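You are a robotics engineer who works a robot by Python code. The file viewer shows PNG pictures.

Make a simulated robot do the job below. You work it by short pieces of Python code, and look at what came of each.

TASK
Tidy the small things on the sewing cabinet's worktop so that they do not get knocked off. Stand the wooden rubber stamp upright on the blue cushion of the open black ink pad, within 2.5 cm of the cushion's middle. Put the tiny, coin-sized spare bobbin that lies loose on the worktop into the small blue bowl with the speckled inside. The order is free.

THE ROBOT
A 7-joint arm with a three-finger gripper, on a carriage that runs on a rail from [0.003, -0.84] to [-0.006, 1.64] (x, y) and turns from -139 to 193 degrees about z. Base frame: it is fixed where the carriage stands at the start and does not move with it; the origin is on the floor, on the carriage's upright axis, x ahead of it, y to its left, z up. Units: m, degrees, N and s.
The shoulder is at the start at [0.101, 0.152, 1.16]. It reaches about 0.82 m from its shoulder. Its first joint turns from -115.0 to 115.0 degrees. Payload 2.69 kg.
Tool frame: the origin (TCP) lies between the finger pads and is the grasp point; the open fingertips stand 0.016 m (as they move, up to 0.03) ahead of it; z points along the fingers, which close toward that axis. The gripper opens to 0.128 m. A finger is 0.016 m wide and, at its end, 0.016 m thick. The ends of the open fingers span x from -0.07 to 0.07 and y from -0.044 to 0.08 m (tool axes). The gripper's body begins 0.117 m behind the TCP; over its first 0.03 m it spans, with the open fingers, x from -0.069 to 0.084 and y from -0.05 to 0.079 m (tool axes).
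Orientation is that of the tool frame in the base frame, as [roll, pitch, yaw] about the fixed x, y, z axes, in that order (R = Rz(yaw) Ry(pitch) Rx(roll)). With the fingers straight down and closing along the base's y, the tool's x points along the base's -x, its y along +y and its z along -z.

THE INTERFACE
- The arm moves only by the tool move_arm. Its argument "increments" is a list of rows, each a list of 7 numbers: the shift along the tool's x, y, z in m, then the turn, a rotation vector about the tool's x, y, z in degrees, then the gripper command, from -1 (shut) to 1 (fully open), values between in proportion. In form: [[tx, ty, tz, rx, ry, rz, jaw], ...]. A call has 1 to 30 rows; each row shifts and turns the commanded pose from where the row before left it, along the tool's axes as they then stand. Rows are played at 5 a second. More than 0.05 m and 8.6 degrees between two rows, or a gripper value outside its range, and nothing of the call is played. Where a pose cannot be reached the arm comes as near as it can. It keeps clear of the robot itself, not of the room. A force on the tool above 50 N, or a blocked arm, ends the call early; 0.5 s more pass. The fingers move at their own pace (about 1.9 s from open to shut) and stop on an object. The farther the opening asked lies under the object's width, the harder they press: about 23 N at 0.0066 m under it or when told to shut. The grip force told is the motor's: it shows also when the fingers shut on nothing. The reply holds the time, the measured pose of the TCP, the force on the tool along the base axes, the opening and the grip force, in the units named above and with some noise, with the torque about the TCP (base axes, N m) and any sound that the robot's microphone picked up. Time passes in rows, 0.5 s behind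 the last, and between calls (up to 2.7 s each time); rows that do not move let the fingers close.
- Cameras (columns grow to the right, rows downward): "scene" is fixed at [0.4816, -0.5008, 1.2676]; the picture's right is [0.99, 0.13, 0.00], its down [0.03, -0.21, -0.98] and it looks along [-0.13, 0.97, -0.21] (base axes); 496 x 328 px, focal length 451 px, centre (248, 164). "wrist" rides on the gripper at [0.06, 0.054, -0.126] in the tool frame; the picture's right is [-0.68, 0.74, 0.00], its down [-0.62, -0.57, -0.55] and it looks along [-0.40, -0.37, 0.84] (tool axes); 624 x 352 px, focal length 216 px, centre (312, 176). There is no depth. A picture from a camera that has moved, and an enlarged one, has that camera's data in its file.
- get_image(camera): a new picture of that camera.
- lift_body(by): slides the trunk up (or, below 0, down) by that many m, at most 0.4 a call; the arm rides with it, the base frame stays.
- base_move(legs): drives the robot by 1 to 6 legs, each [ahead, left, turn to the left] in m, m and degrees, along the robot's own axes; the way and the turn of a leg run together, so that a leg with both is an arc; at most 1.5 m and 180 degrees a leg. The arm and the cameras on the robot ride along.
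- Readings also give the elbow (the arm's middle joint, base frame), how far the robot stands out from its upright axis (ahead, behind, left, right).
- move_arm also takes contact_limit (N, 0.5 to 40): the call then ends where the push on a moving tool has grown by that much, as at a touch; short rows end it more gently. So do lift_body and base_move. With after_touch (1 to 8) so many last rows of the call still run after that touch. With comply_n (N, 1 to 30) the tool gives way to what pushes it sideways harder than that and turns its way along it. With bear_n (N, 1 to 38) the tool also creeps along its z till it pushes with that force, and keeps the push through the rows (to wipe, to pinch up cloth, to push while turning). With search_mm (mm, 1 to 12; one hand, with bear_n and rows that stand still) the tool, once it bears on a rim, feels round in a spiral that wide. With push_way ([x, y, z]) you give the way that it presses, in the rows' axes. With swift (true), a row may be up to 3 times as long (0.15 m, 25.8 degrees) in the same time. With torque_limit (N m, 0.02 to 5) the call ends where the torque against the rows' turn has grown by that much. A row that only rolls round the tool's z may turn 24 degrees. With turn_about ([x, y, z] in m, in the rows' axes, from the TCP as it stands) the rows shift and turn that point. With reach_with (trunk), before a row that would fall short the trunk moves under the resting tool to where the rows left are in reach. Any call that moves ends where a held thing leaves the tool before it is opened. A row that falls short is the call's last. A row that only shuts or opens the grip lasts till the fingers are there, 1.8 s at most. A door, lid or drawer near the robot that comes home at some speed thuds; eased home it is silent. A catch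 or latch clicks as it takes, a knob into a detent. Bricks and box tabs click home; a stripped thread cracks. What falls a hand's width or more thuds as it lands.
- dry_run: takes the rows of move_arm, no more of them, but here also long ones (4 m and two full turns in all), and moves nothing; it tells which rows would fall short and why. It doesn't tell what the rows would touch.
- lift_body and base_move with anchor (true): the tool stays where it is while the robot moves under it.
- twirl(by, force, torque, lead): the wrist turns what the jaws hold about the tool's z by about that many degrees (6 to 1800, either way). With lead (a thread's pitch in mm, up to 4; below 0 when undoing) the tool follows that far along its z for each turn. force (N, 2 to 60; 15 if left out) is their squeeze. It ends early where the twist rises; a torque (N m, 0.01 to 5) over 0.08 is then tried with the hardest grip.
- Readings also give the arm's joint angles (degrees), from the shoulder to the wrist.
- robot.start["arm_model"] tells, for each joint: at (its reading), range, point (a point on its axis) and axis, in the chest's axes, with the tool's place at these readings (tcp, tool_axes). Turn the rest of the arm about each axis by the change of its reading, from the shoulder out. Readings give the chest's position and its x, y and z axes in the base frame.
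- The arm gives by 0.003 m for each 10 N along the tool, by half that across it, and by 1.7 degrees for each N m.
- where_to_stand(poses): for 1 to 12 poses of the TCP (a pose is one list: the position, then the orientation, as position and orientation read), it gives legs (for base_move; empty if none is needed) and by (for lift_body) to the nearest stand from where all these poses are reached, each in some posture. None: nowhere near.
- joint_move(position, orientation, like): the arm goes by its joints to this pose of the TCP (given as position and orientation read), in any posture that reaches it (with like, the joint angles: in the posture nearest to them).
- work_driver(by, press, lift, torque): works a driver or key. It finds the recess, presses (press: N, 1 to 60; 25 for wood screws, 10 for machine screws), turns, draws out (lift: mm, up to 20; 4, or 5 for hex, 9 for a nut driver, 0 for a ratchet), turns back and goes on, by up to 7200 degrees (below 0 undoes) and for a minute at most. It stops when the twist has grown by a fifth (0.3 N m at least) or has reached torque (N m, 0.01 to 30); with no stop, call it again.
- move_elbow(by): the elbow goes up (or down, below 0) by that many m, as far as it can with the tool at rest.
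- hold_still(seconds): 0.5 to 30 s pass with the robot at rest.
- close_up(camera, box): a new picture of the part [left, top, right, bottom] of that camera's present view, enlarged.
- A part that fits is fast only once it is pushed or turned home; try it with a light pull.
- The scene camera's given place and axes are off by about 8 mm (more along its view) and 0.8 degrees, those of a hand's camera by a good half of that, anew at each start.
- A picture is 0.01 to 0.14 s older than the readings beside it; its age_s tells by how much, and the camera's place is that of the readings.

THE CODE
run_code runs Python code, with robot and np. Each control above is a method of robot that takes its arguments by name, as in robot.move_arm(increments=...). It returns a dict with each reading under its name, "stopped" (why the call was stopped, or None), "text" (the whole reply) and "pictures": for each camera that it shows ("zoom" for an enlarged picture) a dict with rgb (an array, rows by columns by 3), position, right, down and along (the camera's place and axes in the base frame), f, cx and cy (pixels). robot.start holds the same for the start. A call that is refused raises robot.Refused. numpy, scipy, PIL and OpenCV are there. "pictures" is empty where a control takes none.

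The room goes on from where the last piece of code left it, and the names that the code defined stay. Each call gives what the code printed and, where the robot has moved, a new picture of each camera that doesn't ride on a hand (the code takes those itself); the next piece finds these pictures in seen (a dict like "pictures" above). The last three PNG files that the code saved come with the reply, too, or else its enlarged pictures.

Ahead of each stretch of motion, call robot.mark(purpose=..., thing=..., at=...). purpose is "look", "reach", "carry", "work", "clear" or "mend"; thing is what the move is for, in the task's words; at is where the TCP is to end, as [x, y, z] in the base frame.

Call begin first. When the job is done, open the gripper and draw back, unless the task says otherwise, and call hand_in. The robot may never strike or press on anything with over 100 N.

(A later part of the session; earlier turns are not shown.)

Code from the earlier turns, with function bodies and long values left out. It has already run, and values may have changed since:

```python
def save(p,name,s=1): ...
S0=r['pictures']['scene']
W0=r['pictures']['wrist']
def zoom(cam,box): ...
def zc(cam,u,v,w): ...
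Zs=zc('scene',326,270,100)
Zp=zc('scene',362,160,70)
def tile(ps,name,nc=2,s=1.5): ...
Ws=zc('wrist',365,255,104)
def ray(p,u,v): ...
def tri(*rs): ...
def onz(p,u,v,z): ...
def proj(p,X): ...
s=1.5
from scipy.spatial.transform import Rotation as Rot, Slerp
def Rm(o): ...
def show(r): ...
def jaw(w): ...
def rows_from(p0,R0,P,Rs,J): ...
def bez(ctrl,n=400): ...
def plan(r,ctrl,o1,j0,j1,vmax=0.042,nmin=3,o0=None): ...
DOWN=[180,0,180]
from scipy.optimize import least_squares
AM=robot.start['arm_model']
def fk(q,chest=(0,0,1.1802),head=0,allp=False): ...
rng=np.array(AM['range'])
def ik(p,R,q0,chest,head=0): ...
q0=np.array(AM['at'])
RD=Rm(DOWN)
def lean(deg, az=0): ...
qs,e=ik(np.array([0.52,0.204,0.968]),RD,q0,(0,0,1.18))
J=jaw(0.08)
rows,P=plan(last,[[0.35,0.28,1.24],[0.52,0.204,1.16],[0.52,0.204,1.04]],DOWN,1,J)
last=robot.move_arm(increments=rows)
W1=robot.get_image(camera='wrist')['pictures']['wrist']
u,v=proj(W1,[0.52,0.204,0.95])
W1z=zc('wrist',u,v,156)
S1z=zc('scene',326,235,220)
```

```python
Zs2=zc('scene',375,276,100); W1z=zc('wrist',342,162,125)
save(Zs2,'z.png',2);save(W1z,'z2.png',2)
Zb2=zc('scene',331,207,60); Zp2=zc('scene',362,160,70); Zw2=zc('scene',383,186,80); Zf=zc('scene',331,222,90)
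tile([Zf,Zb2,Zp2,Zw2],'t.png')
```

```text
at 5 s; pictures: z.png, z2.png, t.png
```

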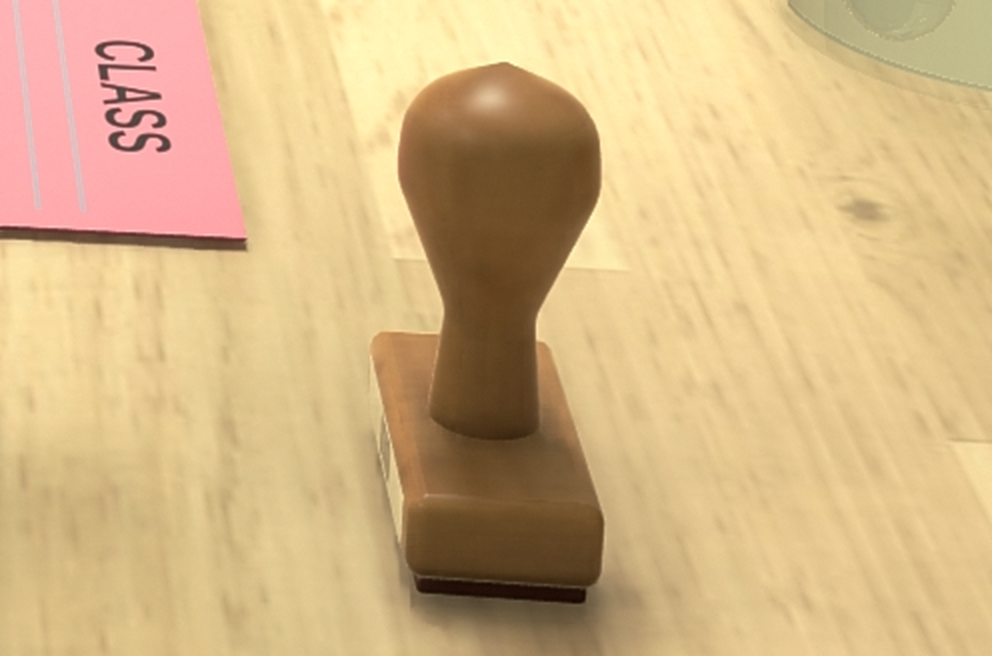

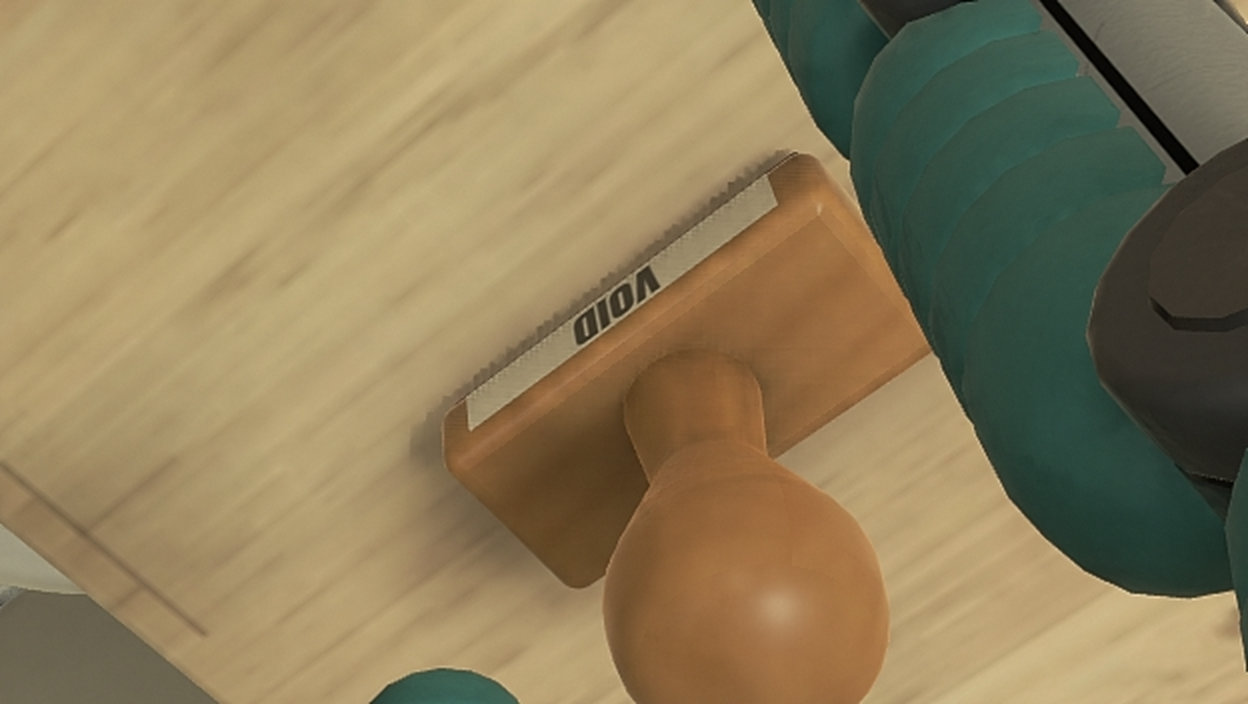

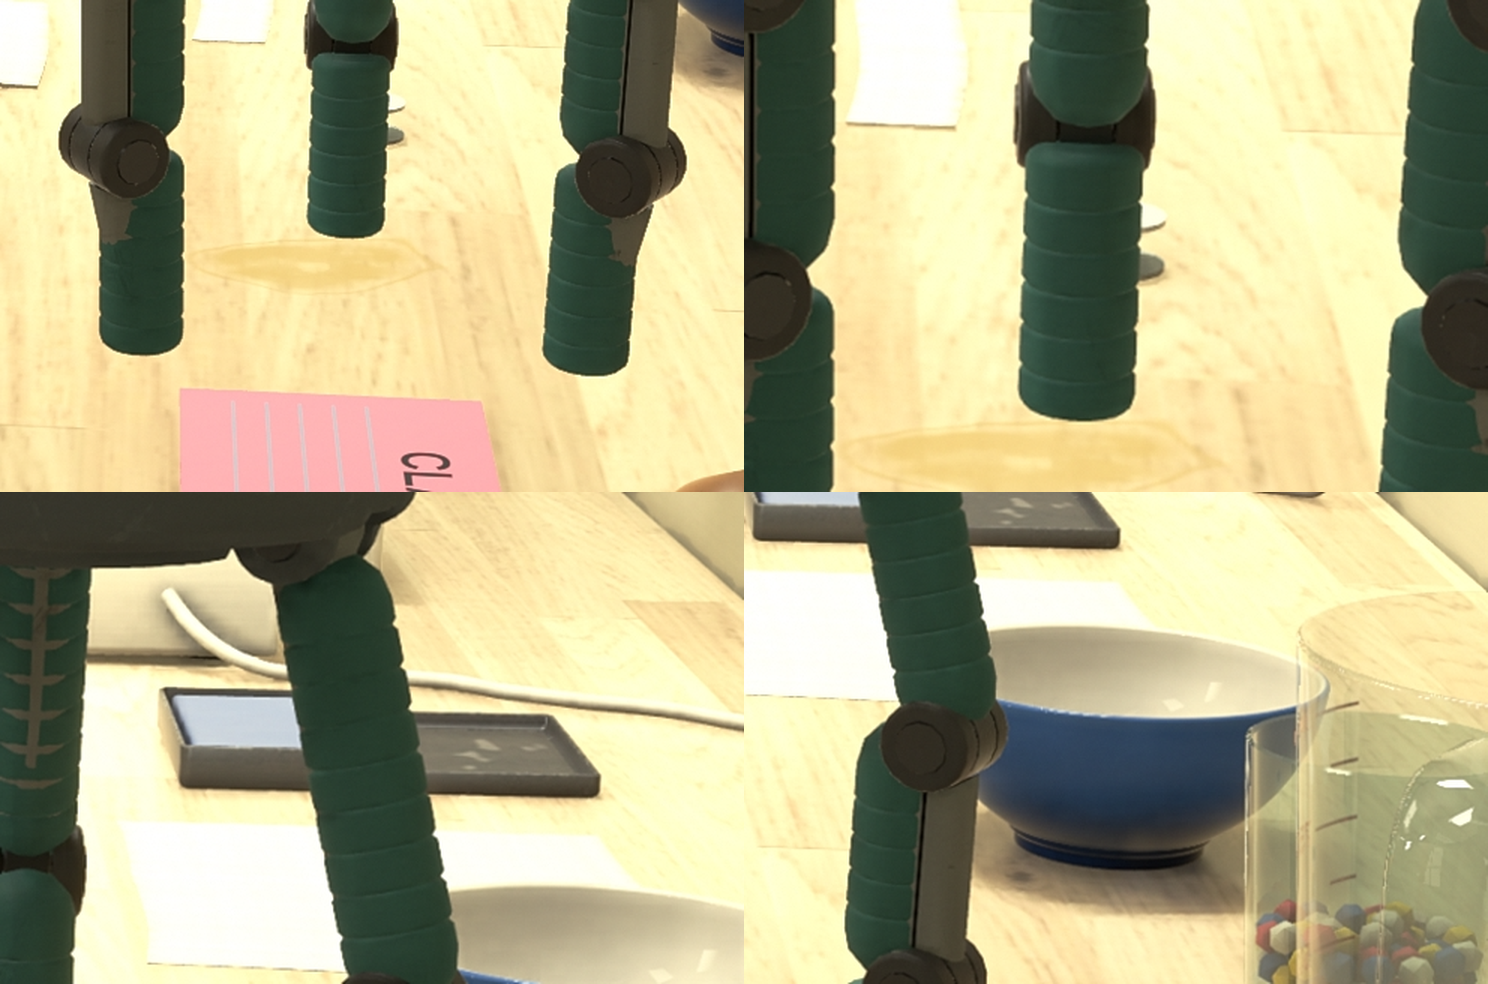

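```python
F1=zc('wrist',250,141,104);F2=zc('wrist',375,105,104);F3=zc('wrist',335,190,104);F4=zc('wrist',365,40,104)
tile([F1,F2,F3,F4],'t.png',s=1.25)
r1=robot.get_image(camera='wrist');print(r1['text'])
print(tri(ray(Zs2,499/2,160/2),ray(W1z,746/2,612/2)))
print(tri(ray(Zs,237/s,208/s),ray(W1,712/2,68/2)),tri(ray(Zs,549/s,224/s),ray(W1,793/2,181/2)))
print(tri(ray(Ws,617/s,55/s),ray(W1,712/2,68/2)),tri(ray(Ws,736/s,166/s),ray(W1,793/2,181/2)))
for p in (W1,W1z,F1,F2,F3,F4): print(p['position'],p['along'],p['right'])
```

```text
taken
(array([0.5984, 0.1939, 0.9687]), [0.0024, 0.0024])
(array([0.4908, 0.2899, 0.907 ]), [0.0001, 0.0001]) (array([0.5671, 0.2921, 0.906 ]), [0.0009, 0.0009])
(array([0.4915, 0.2915, 0.9092]), [0.0021, 0.0021]) (array([0.5649, 0.293 , 0.9121]), [0.0021, 0.0021])
[0.461  0.258  1.1672] [ 0.4033 -0.3731 -0.8355] [ 0.6765  0.7364 -0.0023]
[0.4608 0.258  1.1673] [ 0.4035 -0.373  -0.8354] [ 0.6764  0.7365 -0.0022]
[0.4608 0.258  1.1673] [ 0.4035 -0.373  -0.8354] [ 0.6764  0.7365 -0.0022]
[0.4608 0.258  1.1673] [ 0.4035 -0.373  -0.8354] [ 0.6764  0.7365 -0.0022]
[0.4608 0.258  1.1673] [ 0.4035 -0.373  -0.8354] [ 0.6764  0.7365 -0.0022]
[0.4608 0.258  1.1673] [ 0.4035 -0.373  -0.8354] [ 0.6764  0.7365 -0.0022]
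at 5 s; pictures: t.png
```

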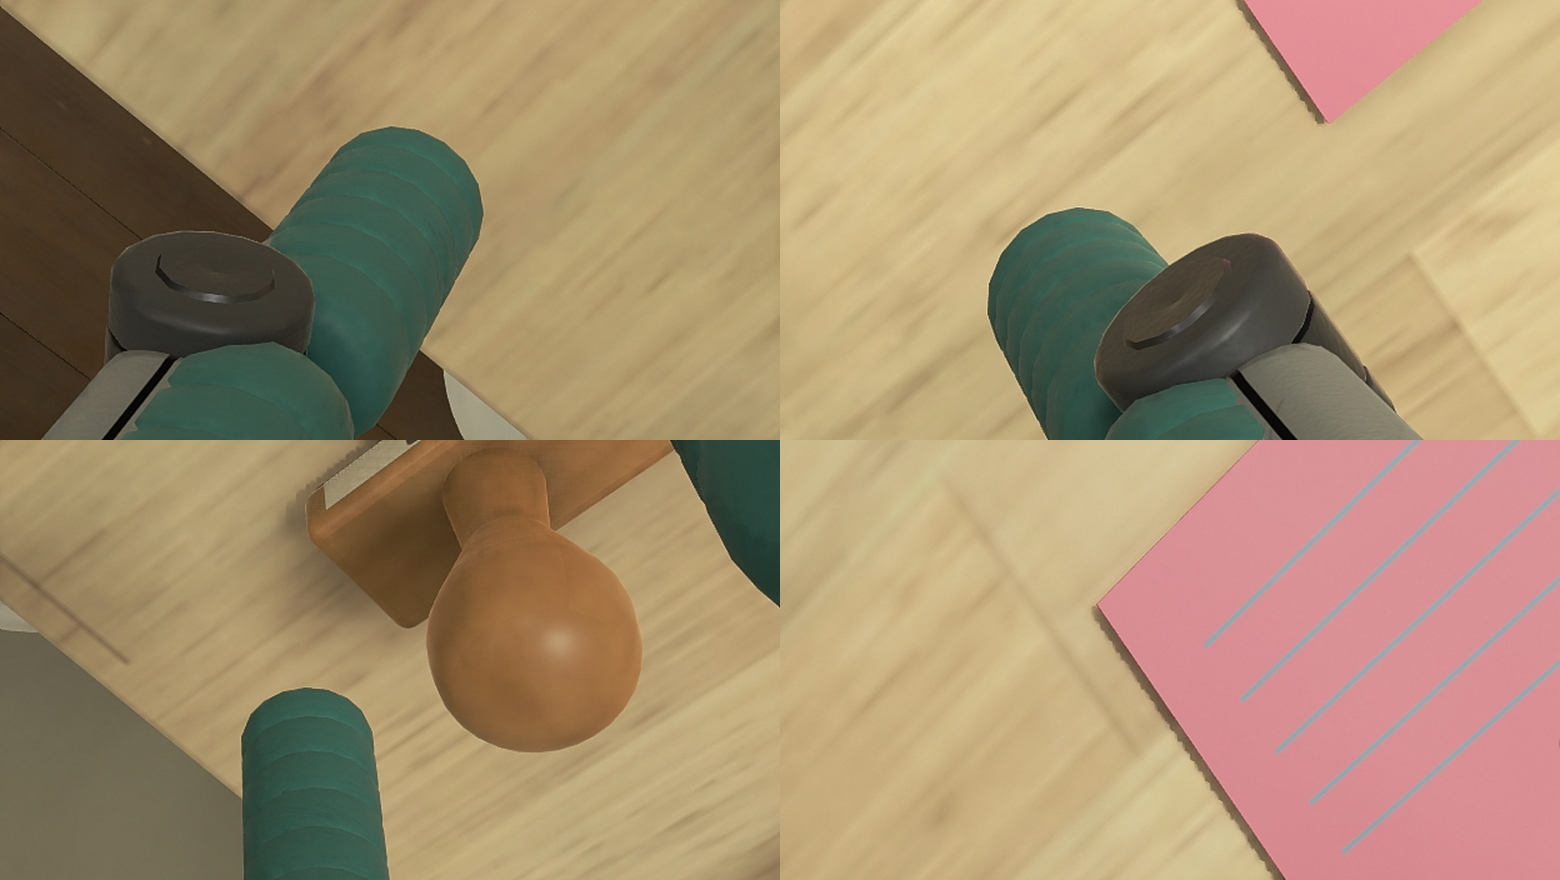

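```python
def corr(p,x):
    # x: 6 offsets in the camera's own axes (m, deg)
    M=np.stack([p['right'],p['down'],p['along']],1); M2=M@Rot.from_rotvec(x[3:],degrees=True).as_matrix()
    q=dict(p);q['position']=np.array(p['position'])+M@x[:3];q['right'],q['down'],q['along']=M2.T
    return q
def is_scene(p): return abs(p['position'][1]+0.5008)<1e-3
def tip(r,k,d,dr=0):
    a=np.radians([90,210,330][k]);rad=r['width']/2+0.008+dr
    return np.array(r['position'])+Rm(r['orientation']).apply([rad*np.cos(a),rad*np.sin(a),d])
L1=dict(last)
t=1.25
tipobs=[(L1,'d80',0,Zf,346/s,226/s),(L1,'d80',1,Zf,586/s,362/s),(L1,'d80',2,Zf,141/s,341/s),
        (L1,'d80',0,F2,295/t,297/t),(L1,'d80',1,F3,307/t,298/t),(L1,'d80',2,F1,404/t,201/t)]
pts={'cl':[(Zs,237/s,208/s),(Ws,617/s,55/s),(F4,(1098-780)/t,(604-440)/t)],
     'cr':[(Zs,549/s,224/s),(Ws,736/s,166/s),(F2,(1329-780)/t,124/t)],
     'knob0':[(Zs,374/s,128/s),(Ws,490/s,355/s)],
     'knob':[(Zs2,499/2,160/2),(F3,534/t,(646-440)/t)],
     'corner':[(S0,418/2.5,777/2.5),(W0,581/2,446/2)]}
def BA(pts,tipobs,verbose=True):
    names=list(pts);dn=sorted({o[1] for o in tipobs})
    X0=np.concatenate([np.zeros(12),[0.0],[0.026]*len(dn)]+[tri(*[ray(*o) for o in pts[n]])[0] for n in names])
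    def res1(X,p,u,v,x,sig):
        o,d=ray(corr(p,x[:6] if is_scene(p) else x[6:12]),u,v)
        dist=np.linalg.norm(X-o); sg=np.sqrt(sig**2+(dist*0.8/p['f'])**2+(0 if is_scene(p) else (dist*0.0012)**2))
        return np.cross(X-o,d)/sg
    def f(x):
        out=[x[:3]/np.array([.005,.005,.009]),x[3:6]/0.55,x[6:9]/np.array([.003,.003,.005]),x[9:12]/0.35,[x[12]/0.0007],(x[13:13+len(dn)]-0.026)/0.005]
        for r,k,i,p,u,v in tipobs: out.append(res1(tip(r,i,x[13+dn.index(k)],x[12]),p,u,v,x,0.0005))
        for j,n in enumerate(names):
            X=x[13+len(dn)+3*j:][:3]
            for p,u,v in pts[n]: out.append(res1(X,p,u,v,x,0.0005))
        return np.concatenate(out)
    so=least_squares(f,X0,x_scale=np.r_[[.001]*3,[.1]*3,[.001]*3,[.1]*3,[.001]*(len(X0)-12)]);x=so.x
    sd=np.sqrt(np.diag(np.linalg.inv(so.jac.T@so.jac)))
    PP={n:x[13+len(dn)+3*j:][:3] for j,n in enumerate(names)}
    if verbose:
        print('cost',so.cost,'scene',x[:6].round(4),'wrist',x[6:12].round(4),'dr',x[12].round(4),dict(zip(dn,x[13:13+len(dn)].round(4))),sd[13:13+len(dn)].round(4))
        for j,n in enumerate(names): print(n,PP[n].round(4),sd[13+len(dn)+3*j:][:3].round(4))
    return x[:6],x[6:12],PP
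XS,XW,PP=BA(pts,tipobs)
cS=lambda p:corr(p,XS); cW=lambda p:corr(p,XW)
print([onz(cW(W1z),u/2,v/2,0.925) for u,v in [(455,478),(820,205),(575,592)]])
print('spray trigger',tri(ray(cS(S0),1135/2.5,484/2.5),ray(cW(W1),1013/2,598/2)))
for v in (62,160,315,420):
    o,d=ray(cS(Zs2),495/2,v/2); print(v,o+d*(PP['knob'][1]-o[1])/d[1])
```

```text
cost 11.186761449846252 scene [ 7.000e-04 -3.900e-03 -4.000e-04 -1.032e-01 -2.420e-01 -4.530e-01] wrist [ 0.0014 -0.0014  0.0015 -0.1798 -0.3535  0.2273] dr 0.0002 {'d80': np.float64(0.0264)} [0.003]
cl [0.4895 0.2897 0.9105] [0.0007 0.0012 0.0036]
cr [0.5658 0.2896 0.9114] [0.0007 0.0012 0.0036]
knob0 [0.518  0.203  0.9711] [0.0006 0.0016 0.0034]
knob [0.5963 0.1949 0.9721] [0.0007 0.0007 0.0032]
corner [0.2769 0.1066 0.9038] [0.0023 0.003  0.0039]
[array([0.5873, 0.1641, 0.925 ]), array([0.5875, 0.2232, 0.925 ]), array([0.6126, 0.164 , 0.925 ])]
spray trigger (array([0.7213, 0.2513, 1.0676]), [0.0024, 0.0024])
62 [0.59356974 0.19489766 0.98810322]
160 [0.59465829 0.19489766 0.97126554]
315 [0.59640128 0.19489766 0.9443049 ]
420 [0.59759711 0.19489766 0.92580773]
at 5 s; pictures: none, as the robot has not moved
```

```python
G=[0.5965,0.1947,0.979]
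robot.mark(purpose='reach',thing='wooden rubber stamp',at=G)
rows,P=plan(last,[[0.59,0.1955,1.045],[G[0],G[1],1.05],[G[0],G[1],1.03],G],DOWN,J,jaw(0.07),vmax=0.024);J=jaw(0.07)
print(P.round(3))
last=robot.move_arm(increments=rows);show(last)
L2=dict(last)
W2z=zc('wrist',312,160,208);save(W2z,'z.png',2)
S2z=zc('scene',375,270,130);save(S2z,'z2.png',2)
print(proj(cW(W2z),[*last['position'][:2],0.971])*2,proj(cS(S2z),[*last['position'][:2],0.971])*2)
```

```text
[[0.525 0.203 1.04 ]
 [0.537 0.202 1.041]
 [0.554 0.2   1.043]
 [0.575 0.197 1.044]
 [0.593 0.195 1.034]
 [0.596 0.195 1.013]
 [0.596 0.195 0.995]
 [0.596 0.195 0.983]
 [0.596 0.195 0.979]]
time: 6.6
position: [0.5979, 0.1944, 0.9794]
orientation: [-180.0, 0.0, -179.9]
ft_force: [0.7, 0.3, -0.1]
ft_torque: [0.0, 0.0, -0.02]
width: 0.0711
finger_force: 0.1
joint angles: [-12.0, -11.0, 39.9, 88.6, -16.1, 60.1, 6.7]
elbow: [0.4094, 0.1147, 1.3765]
joints allow a turn about the tool's z of: [180.0, -180.0]
trunk travel left (down, up): [-0.797, 0.193]
robot x, y, heading: [-0.0012, -0.0041, -0.1]
stands out: [0.666, 0.219, 1.851, 1.05]
chest position: [-0.0002, 0.0002, 1.1802]
chest axes: [[1.0, 0.0, 0.0], [0.0, 1.0, -0.0001], [0.0, 0.0001, 1.0]]
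[622.15303227 407.67235006] [511.32722376 247.50023385]
at 7 s; pictures: scene, z.png, z2.png
```

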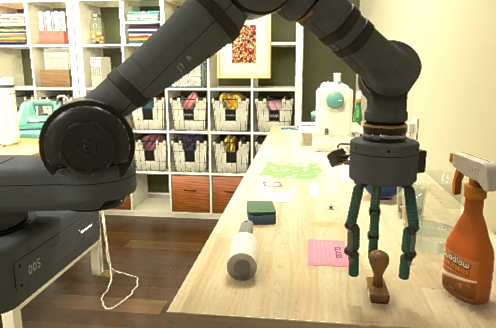

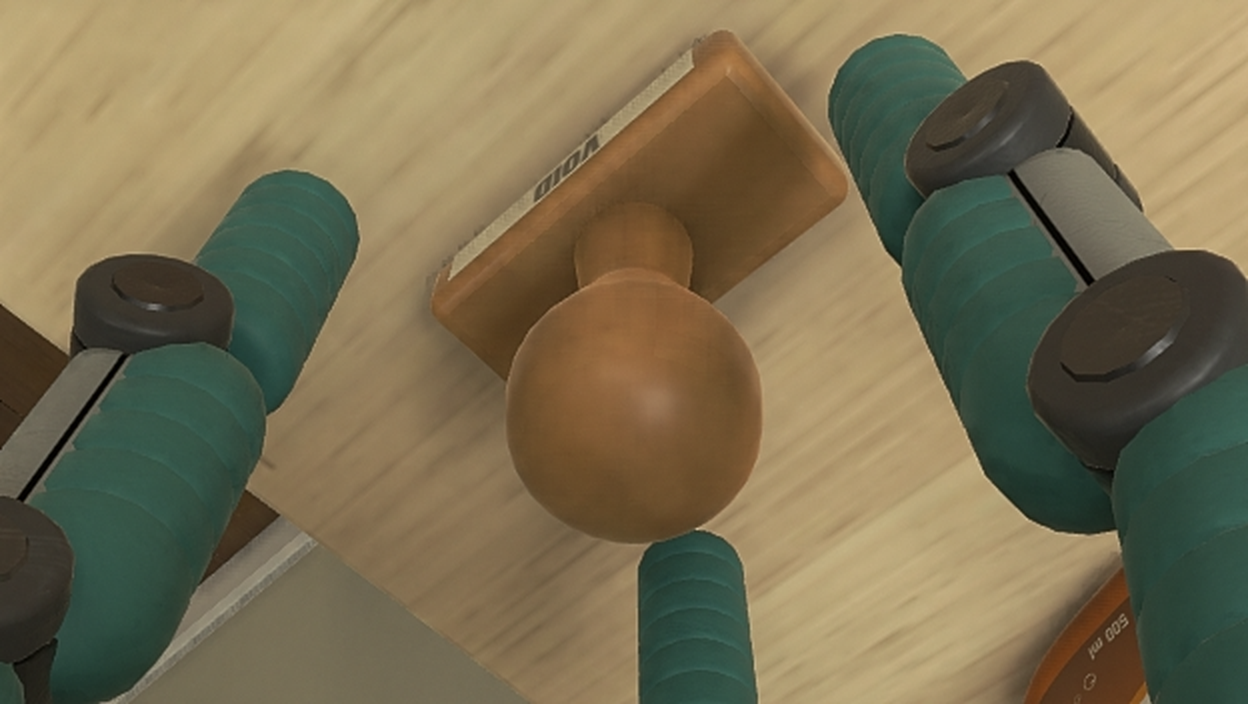

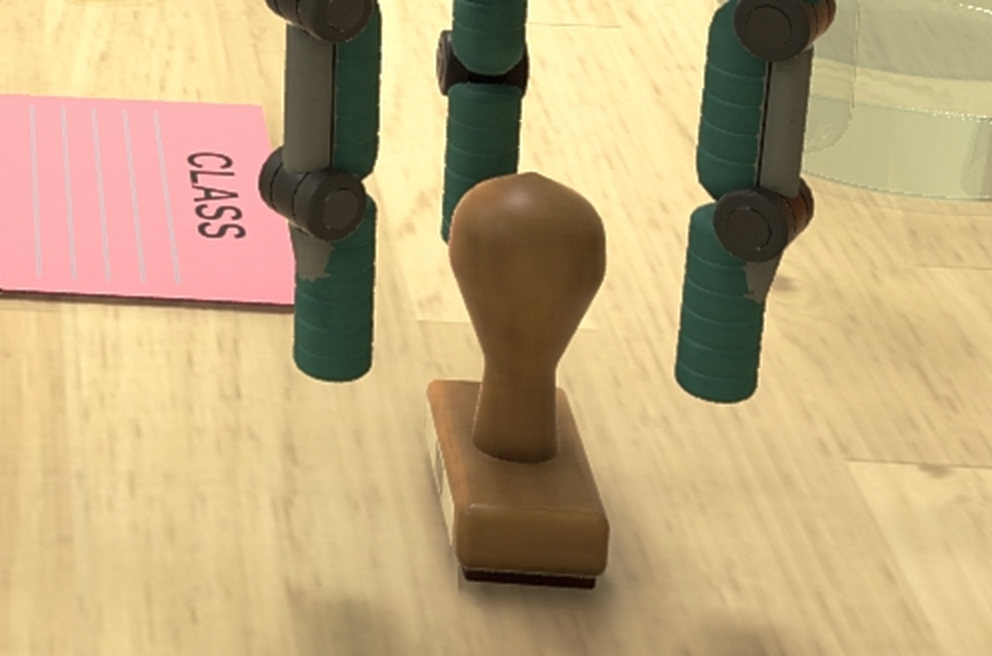

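```python
print(tri(ray(cS(S2z),527/2,247/2),ray(cW(W2z),634/2,413/2)), proj(cS(S2z),PP['knob'])*2)
Zs3=zc('scene',375,276,100);tile([Zs2,Zs3],'t.png')
```

```text
(array([0.6004, 0.1948, 0.9708]), [0.0008, 0.0008]) [503.7020727  241.25688721]
at 7 s; pictures: t.png
```

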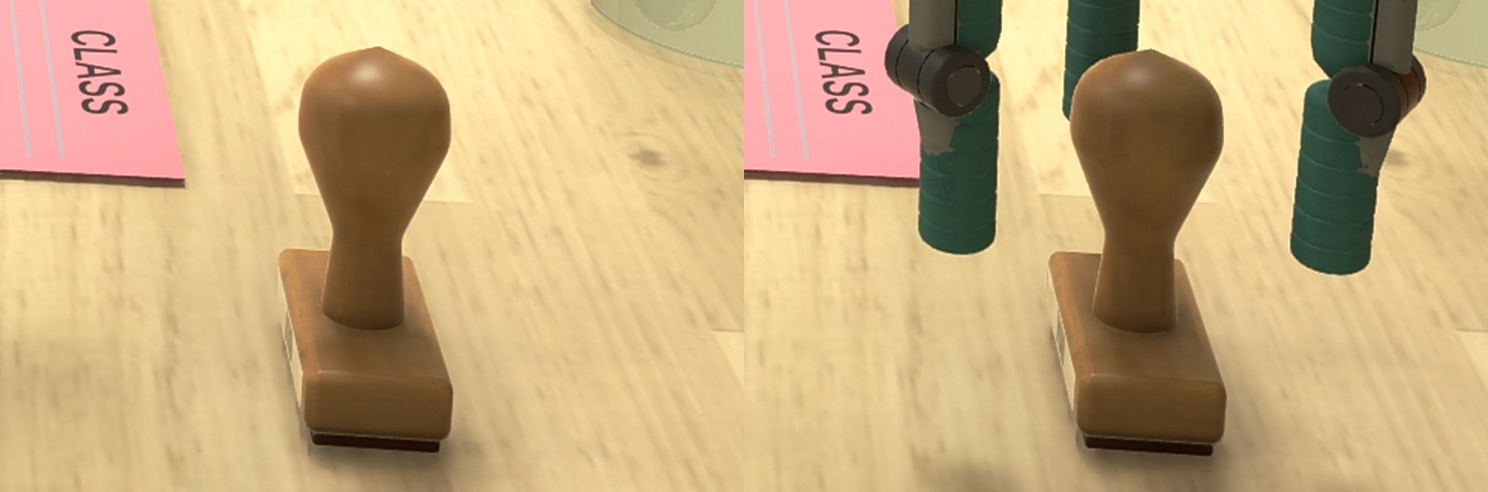

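```python
robot.mark(purpose='reach',thing='wooden rubber stamp',at=[0.601,0.1944,0.978])
last=robot.move_arm(increments=[[-0.003,0,0.001,0,0,0,jaw(0.058)],[0,0,0,0,0,0,jaw(0.02)],[0,0,0,0,0,0,jaw(0.02)]]);J=jaw(0.02);show(last)
L3=dict(last)
W3z=zc('wrist',312,160,208);save(W3z,'z.png',2)
S3z=zc('scene',375,270,130);save(S3z,'z2.png',2)
```

```text
time: 7.9
position: [0.6011, 0.195, 0.9799]
orientation: [-180.0, 0.0, -179.9]
ft_force: [0.1, -0.1, 0.1]
mean force: [0.48, 0.32, 0.23]
ft_torque: [0.01, 0.0, -0.03]
width: 0.03
finger_force: 20.7
joint angles: [-12.0, -10.8, 40.7, 87.3, -16.3, 60.7, 6.2]
elbow: [0.4114, 0.1146, 1.3764]
joints allow a turn about the tool's z of: [180.0, -180.0]
trunk travel left (down, up): [-0.797, 0.193]
robot x, y, heading: [-0.0012, -0.0041, -0.1]
stands out: [0.67, 0.219, 1.851, 1.05]
chest position: [-0.0003, 0.0001, 1.1802]
chest axes: [[1.0, 0.0, 0.0], [0.0, 1.0, 0.0], [0.0, 0.0, 1.0]]
at 8 s; pictures: scene, z.png, z2.png
```

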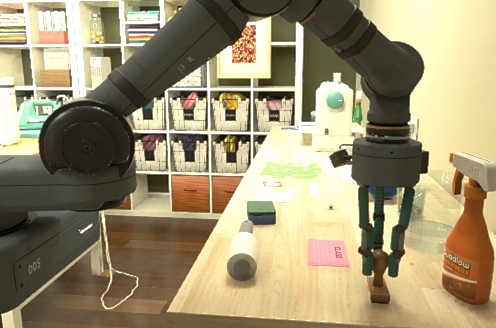

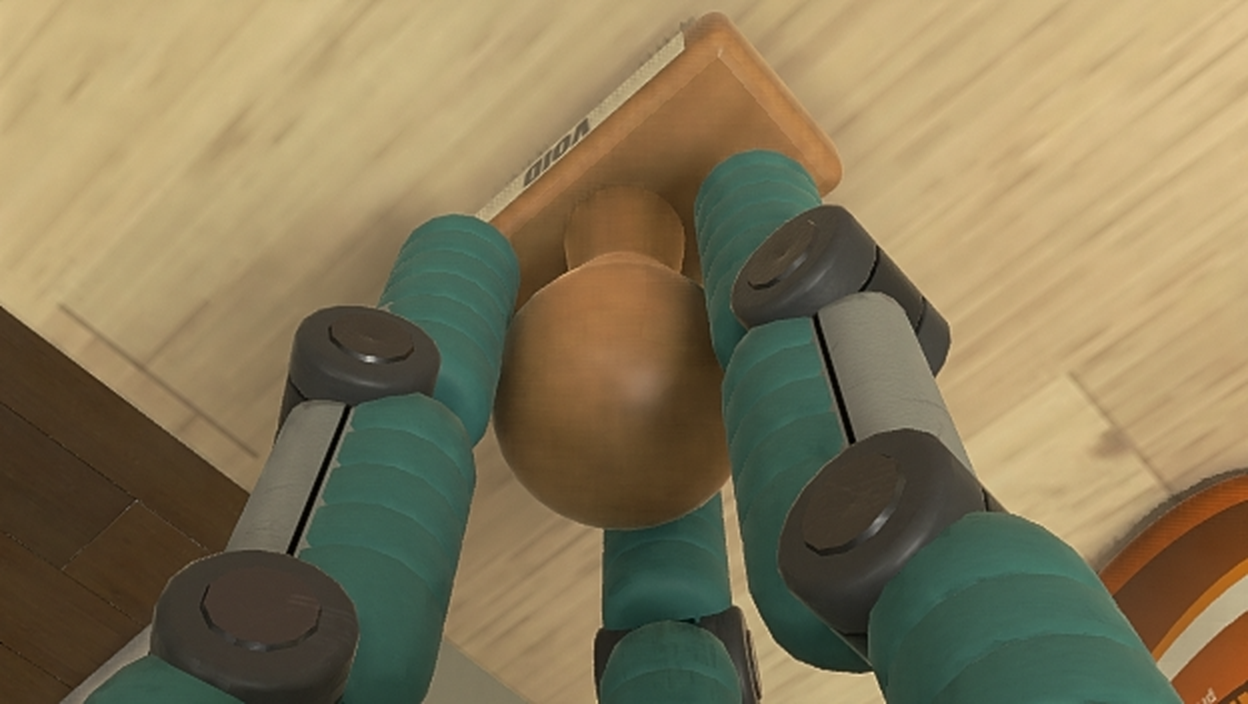

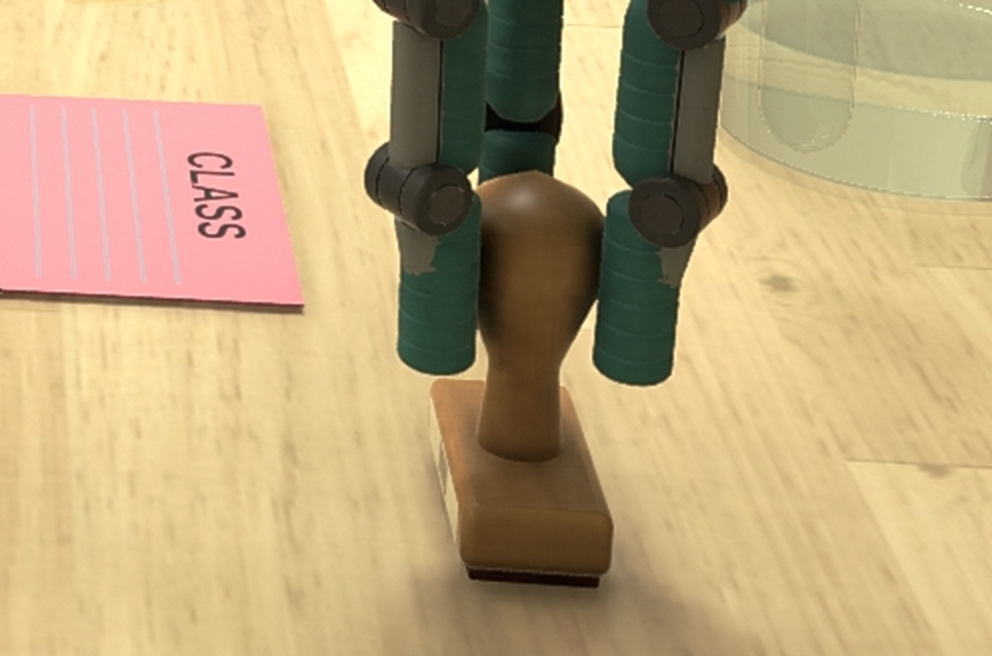

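```python
zt=0.907
pc=[onz(cS(Zp),u/s,(v-492)/s,zt+0.015) for u,v in [(181,748),(389,751),(357,692),(160,688)]];print(pc,np.mean(pc,0))
print('machine',onz(cS(Zp),275/s,(657-492)/s,zt))
print('jug left',onz(cS(S0),1010/2.5,600/2.5,zt))
PAD=np.mean(pc,0)
robot.mark(purpose='carry',thing='wooden rubber stamp',at=[float(PAD[0]),float(PAD[1]),0.994])
rows,P=plan(last,[[0.601,0.195,1.03],[0.601,0.195,1.07]],DOWN,J,J,vmax=0.03)
last=robot.move_arm(increments=rows);show(last)
W4=robot.get_image(camera='wrist')['pictures']['wrist'];save(W4,'wrist.png',2)
S4z=zc('scene',385,200,200);save(S4z,'z2.png',2)
```

```text
[array([0.6199, 1.2153, 0.922 ]), array([0.6935, 1.2225, 0.922 ]), array([0.6938, 1.3332, 0.922 ]), array([0.6199, 1.3285, 0.922 ])] [0.656775 1.274875 0.922   ]
machine [0.6773 1.483  0.907 ]
jug left [0.6949 0.455  0.907 ]
time: 9.4
position: [0.5993, 0.1935, 1.0697]
orientation: [179.9, 0.2, 179.7]
ft_force: [-0.9, 0.2, -0.8]
ft_torque: [0.02, 0.05, 0.01]
width: 0.03
finger_force: 20.5
joint angles: [-12.4, -10.0, 33.3, 77.8, -23.2, 81.2, -0.4]
elbow: [0.3848, 0.1045, 1.401]
joints allow a turn about the tool's z of: [180.0, -170.0]
trunk travel left (down, up): [-0.797, 0.193]
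robot x, y, heading: [-0.0012, -0.0041, -0.1]
stands out: [0.669, 0.218, 1.851, 1.05]
chest position: [-0.0003, 0.0001, 1.1802]
chest axes: [[1.0, 0.0, 0.0], [0.0, 1.0, 0.0], [0.0, 0.0, 1.0]]
at 9 s; pictures: scene, wrist.png, z2.png
```

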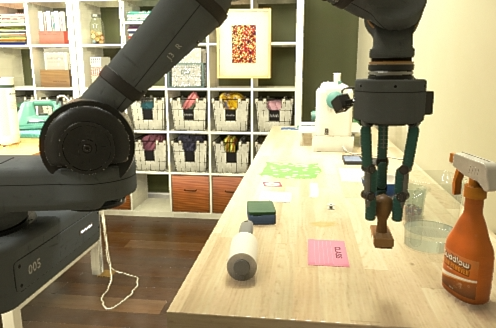

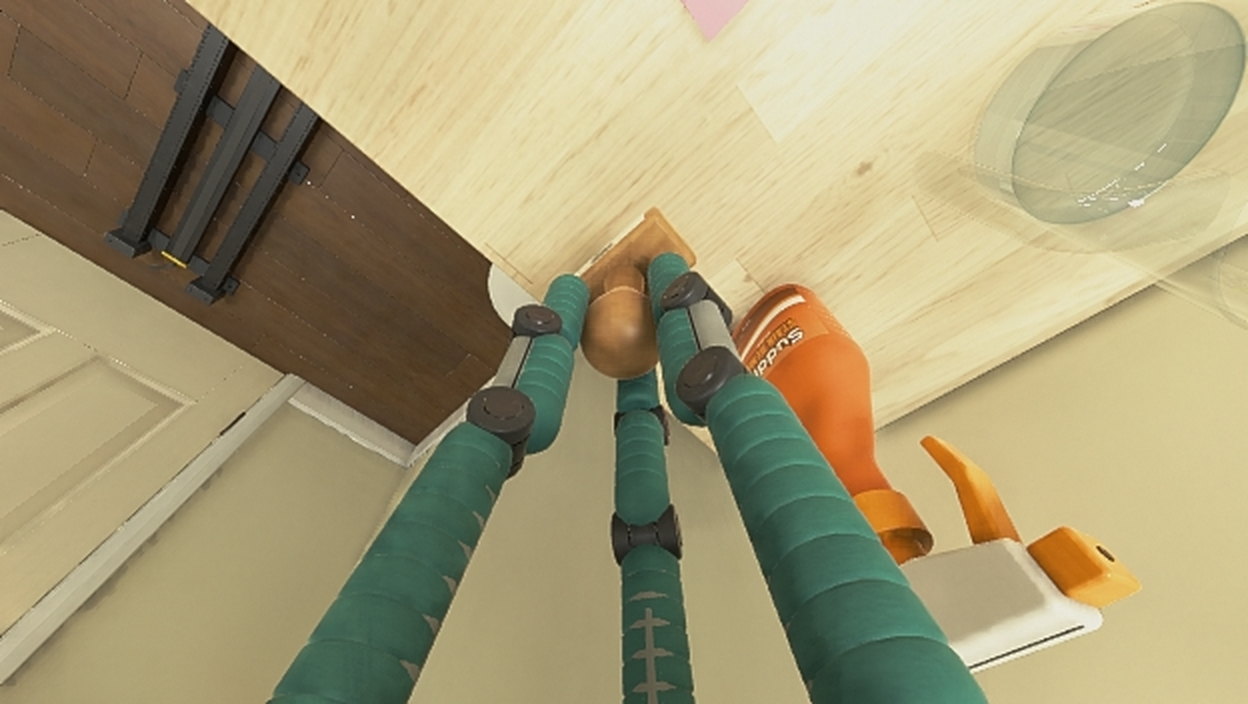

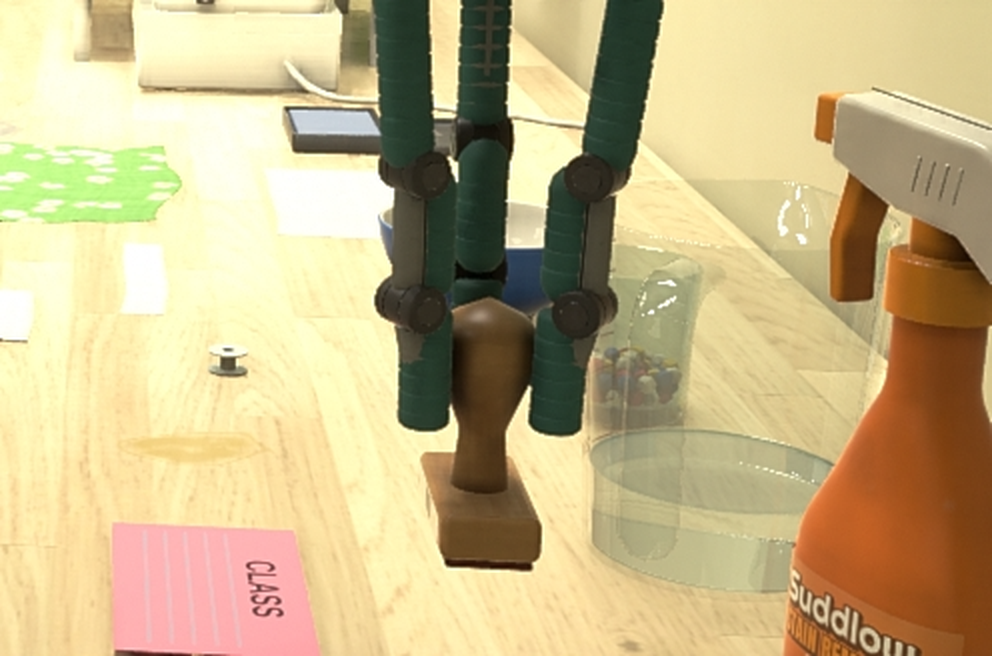

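```python
print('cord on floor',onz(cS(S0),138,282,0))
last=robot.base_move(legs=[[-0.004,1.07,0]]);show(last)
L5=dict(last)
W5=robot.get_image(camera='wrist')['pictures']['wrist'];save(W5,'wrist.png',2)
u,v=proj(cW(W5),PAD);W5z=zc('wrist',u,v,208);save(W5z,'z.png',2)
S5z=zc('scene',350,145,90);save(S5z,'z2.png',2)
```

```text
cord on floor [-0.5028  1.887   0.    ]
time: 15.0
position: [0.5954, 1.2839, 1.0696]
orientation: [179.8, 0.2, 179.8]
ft_force: [0.4, -0.4, -0.3]
ft_torque: [0.01, 0.0, -0.03]
width: 0.03
finger_force: 20.7
joint angles: [-12.4, -10.0, 33.3, 77.8, -23.1, 81.1, -0.4]
elbow: [0.3805, 1.1935, 1.3986]
trunk travel left (down, up): [-0.797, 0.193]
robot x, y, heading: [-0.0044, 1.0888, 0.1]
stands out: [0.669, 0.218, 0.762, 2.139]
chest position: [-0.0035, 1.0881, 1.1797]
chest axes: [[1.0, 0.0029, -0.0001], [-0.0029, 1.0, 0.0005], [0.0001, -0.0005, 1.0]]
at 15 s; pictures: scene, wrist.png, z.png, z2.png
```

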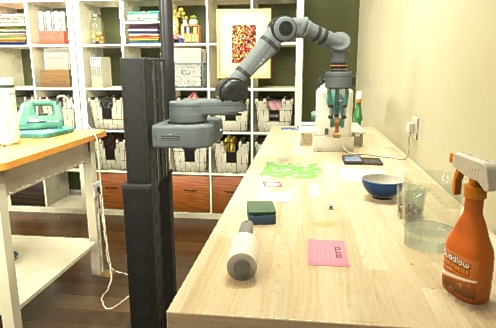

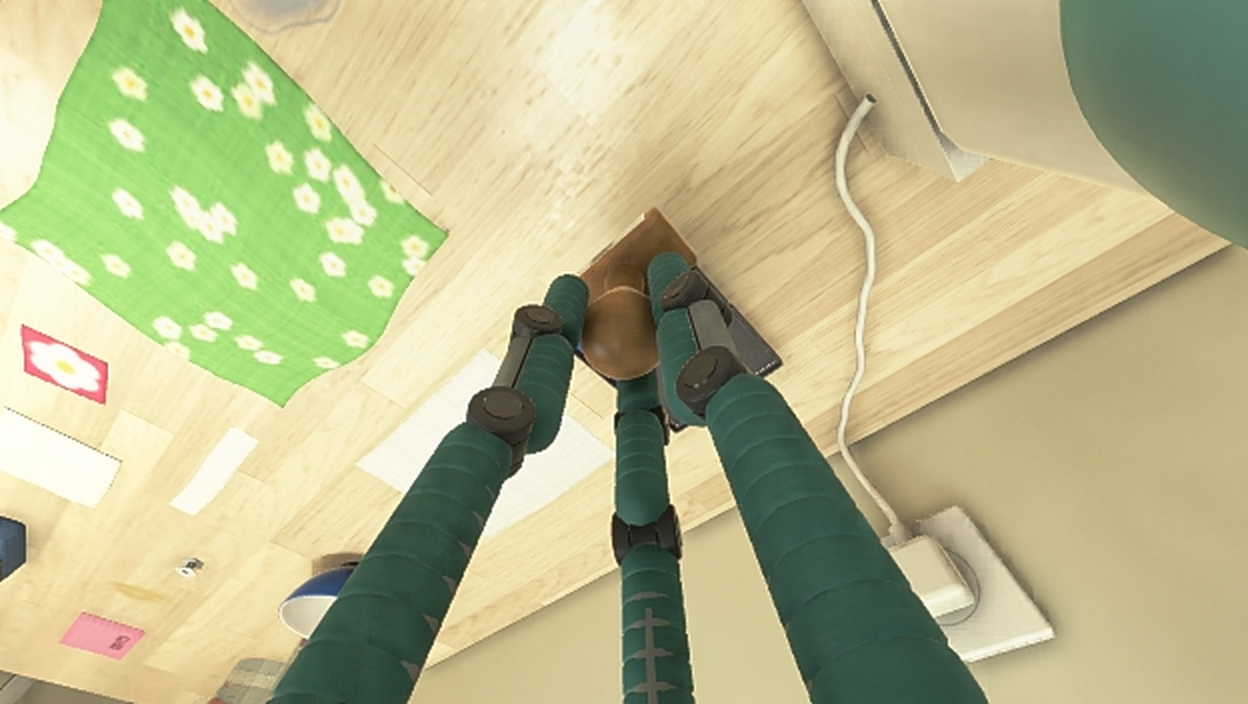

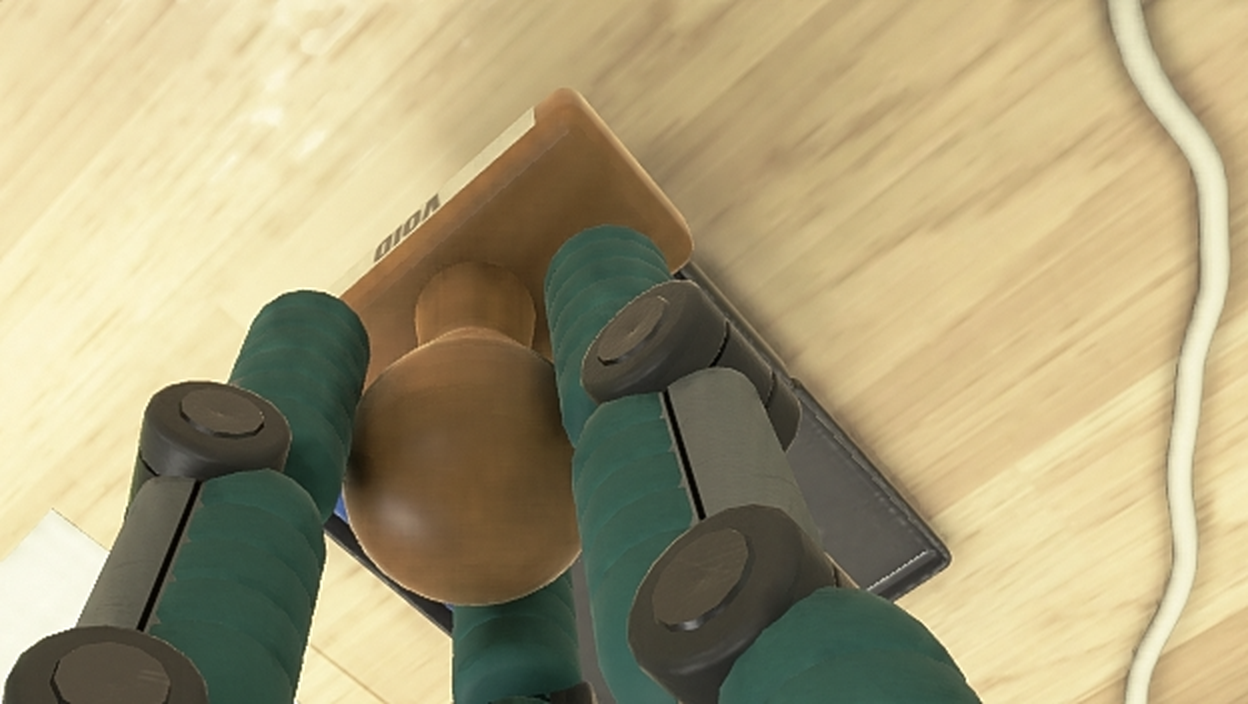

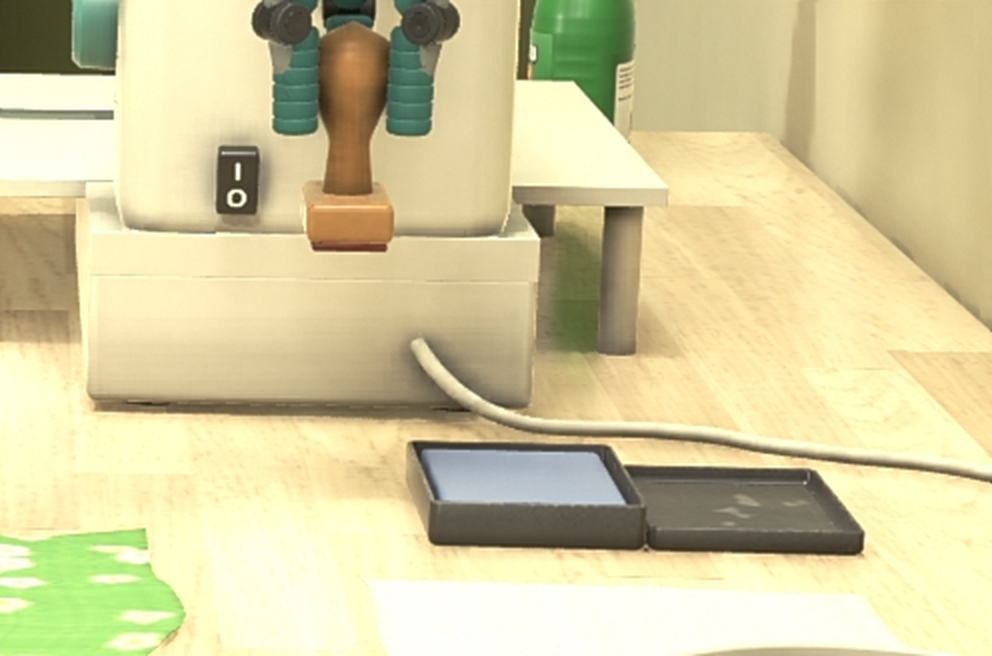

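```python
W5b=zc('wrist',80,300,104);save(W5b,'z.png',2)
W5c=zc('wrist',140,290,104);save(W5c,'z2.png',2)
tipobs+=[(L5,'d30',2,S5z,295/2,133/2),(L5,'d30',1,S5z,409/2,134/2),
 (L3,'d30',2,S3z,437/2,360/2),(L3,'d30',1,S3z,632/2,371/2),
 (L2,'d70',2,S2z,332/2,366/2),(L2,'d70',1,S2z,717/2,388/2),
 (L2,'d70',2,W2z,296/2,227/2),(L2,'d70',0,W2z,895/2,99/2),(L2,'d70',1,W2z,691/2,571/2),
 (L3,'d30',2,W3z,460/2,268/2),(L3,'d30',0,W3z,757/2,208/2)]
pts['lid']=[(W5z,950/2,557/2),(S5z,817/2,470/2)]
pts['paper']=[(W5z,54/2,509/2),(S5z,368/2,581/2)]
pts['knob2']=[(S2z,527/2,247/2),(W2z,634/2,413/2)]
pts['cr'].append((W4,710/2,41/2))
pts['green']=[(W5,449/2,233/2),(S5z,146/2,529/2)]
XS,XW,PP=BA(pts,tipobs)
for z in (0.918,0.921,0.924):
    pc=[onz(cS(S5z),u/2,v/2,z) for u,v in [(429,503),(645,507),(611,443),(406,441)]];print(z,np.array(pc)[:,:2].ravel(),np.mean(pc,0))
    print('  wrist near edge',onz(cW(W5z),326/2,530/2,z),onz(cW(W5z),450/2,633/2,z),'far edge',onz(cW(W5z),690/2,265/2,z))
```

```text
cost 26.88669123207323 scene [ 0.0014 -0.0074  0.0012 -0.1935 -0.162   0.2612] wrist [ 0.0015 -0.0006  0.0013 -0.2874 -0.5022 -0.0064] dr 0.0001 {'d30': np.float64(0.0303), 'd70': np.float64(0.0275), 'd80': np.float64(0.0252)} [0.0022 0.0022 0.0022]
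cl [0.4891 0.2882 0.9122] [0.0006 0.001  0.0024]
cr [0.5654 0.2884 0.9122] [0.0005 0.001  0.0024]
knob0 [0.5176 0.2023 0.9724] [0.0006 0.0015 0.0024]
knob [0.5961 0.194  0.9728] [0.0005 0.0006 0.0023]
corner [0.2759 0.107  0.9083] [0.0019 0.0028 0.003 ]
lid [0.7646 1.2968 0.9163] [0.0008 0.001  0.0025]
paper [0.5967 1.1319 0.9089] [0.0007 0.0014 0.0024]
knob2 [0.6003 0.1939 0.9714] [0.0005 0.0006 0.0023]
green [0.5253 1.1907 0.9123] [0.0008 0.0016 0.0024]
0.918 [0.6226 1.2175 0.6959 1.2187 0.6967 1.3329 0.6225 1.3288] [0.659425 1.274475 0.918   ]
  wrist near edge [0.6461 1.1845 0.918 ] [0.6921 1.1846 0.918 ] far edge [0.6524 1.2971 0.918 ]
0.921 [0.6215 1.2031 0.6941 1.2042 0.6949 1.3175 0.6213 1.3134] [0.65795 1.25955 0.921  ]
  wrist near edge [0.6449 1.1862 0.921 ] [0.6904 1.1863 0.921 ] far edge [0.6511 1.2976 0.921 ]
0.924 [0.6203 1.1886 0.6923 1.1898 0.6931 1.3021 0.6201 1.298 ] [0.65645  1.244625 0.924   ]
  wrist near edge [0.6437 1.1878 0.924 ] [0.6887 1.188  0.924 ] far edge [0.6499 1.298  0.924 ]
at 15 s; pictures: z.png, z2.png
```

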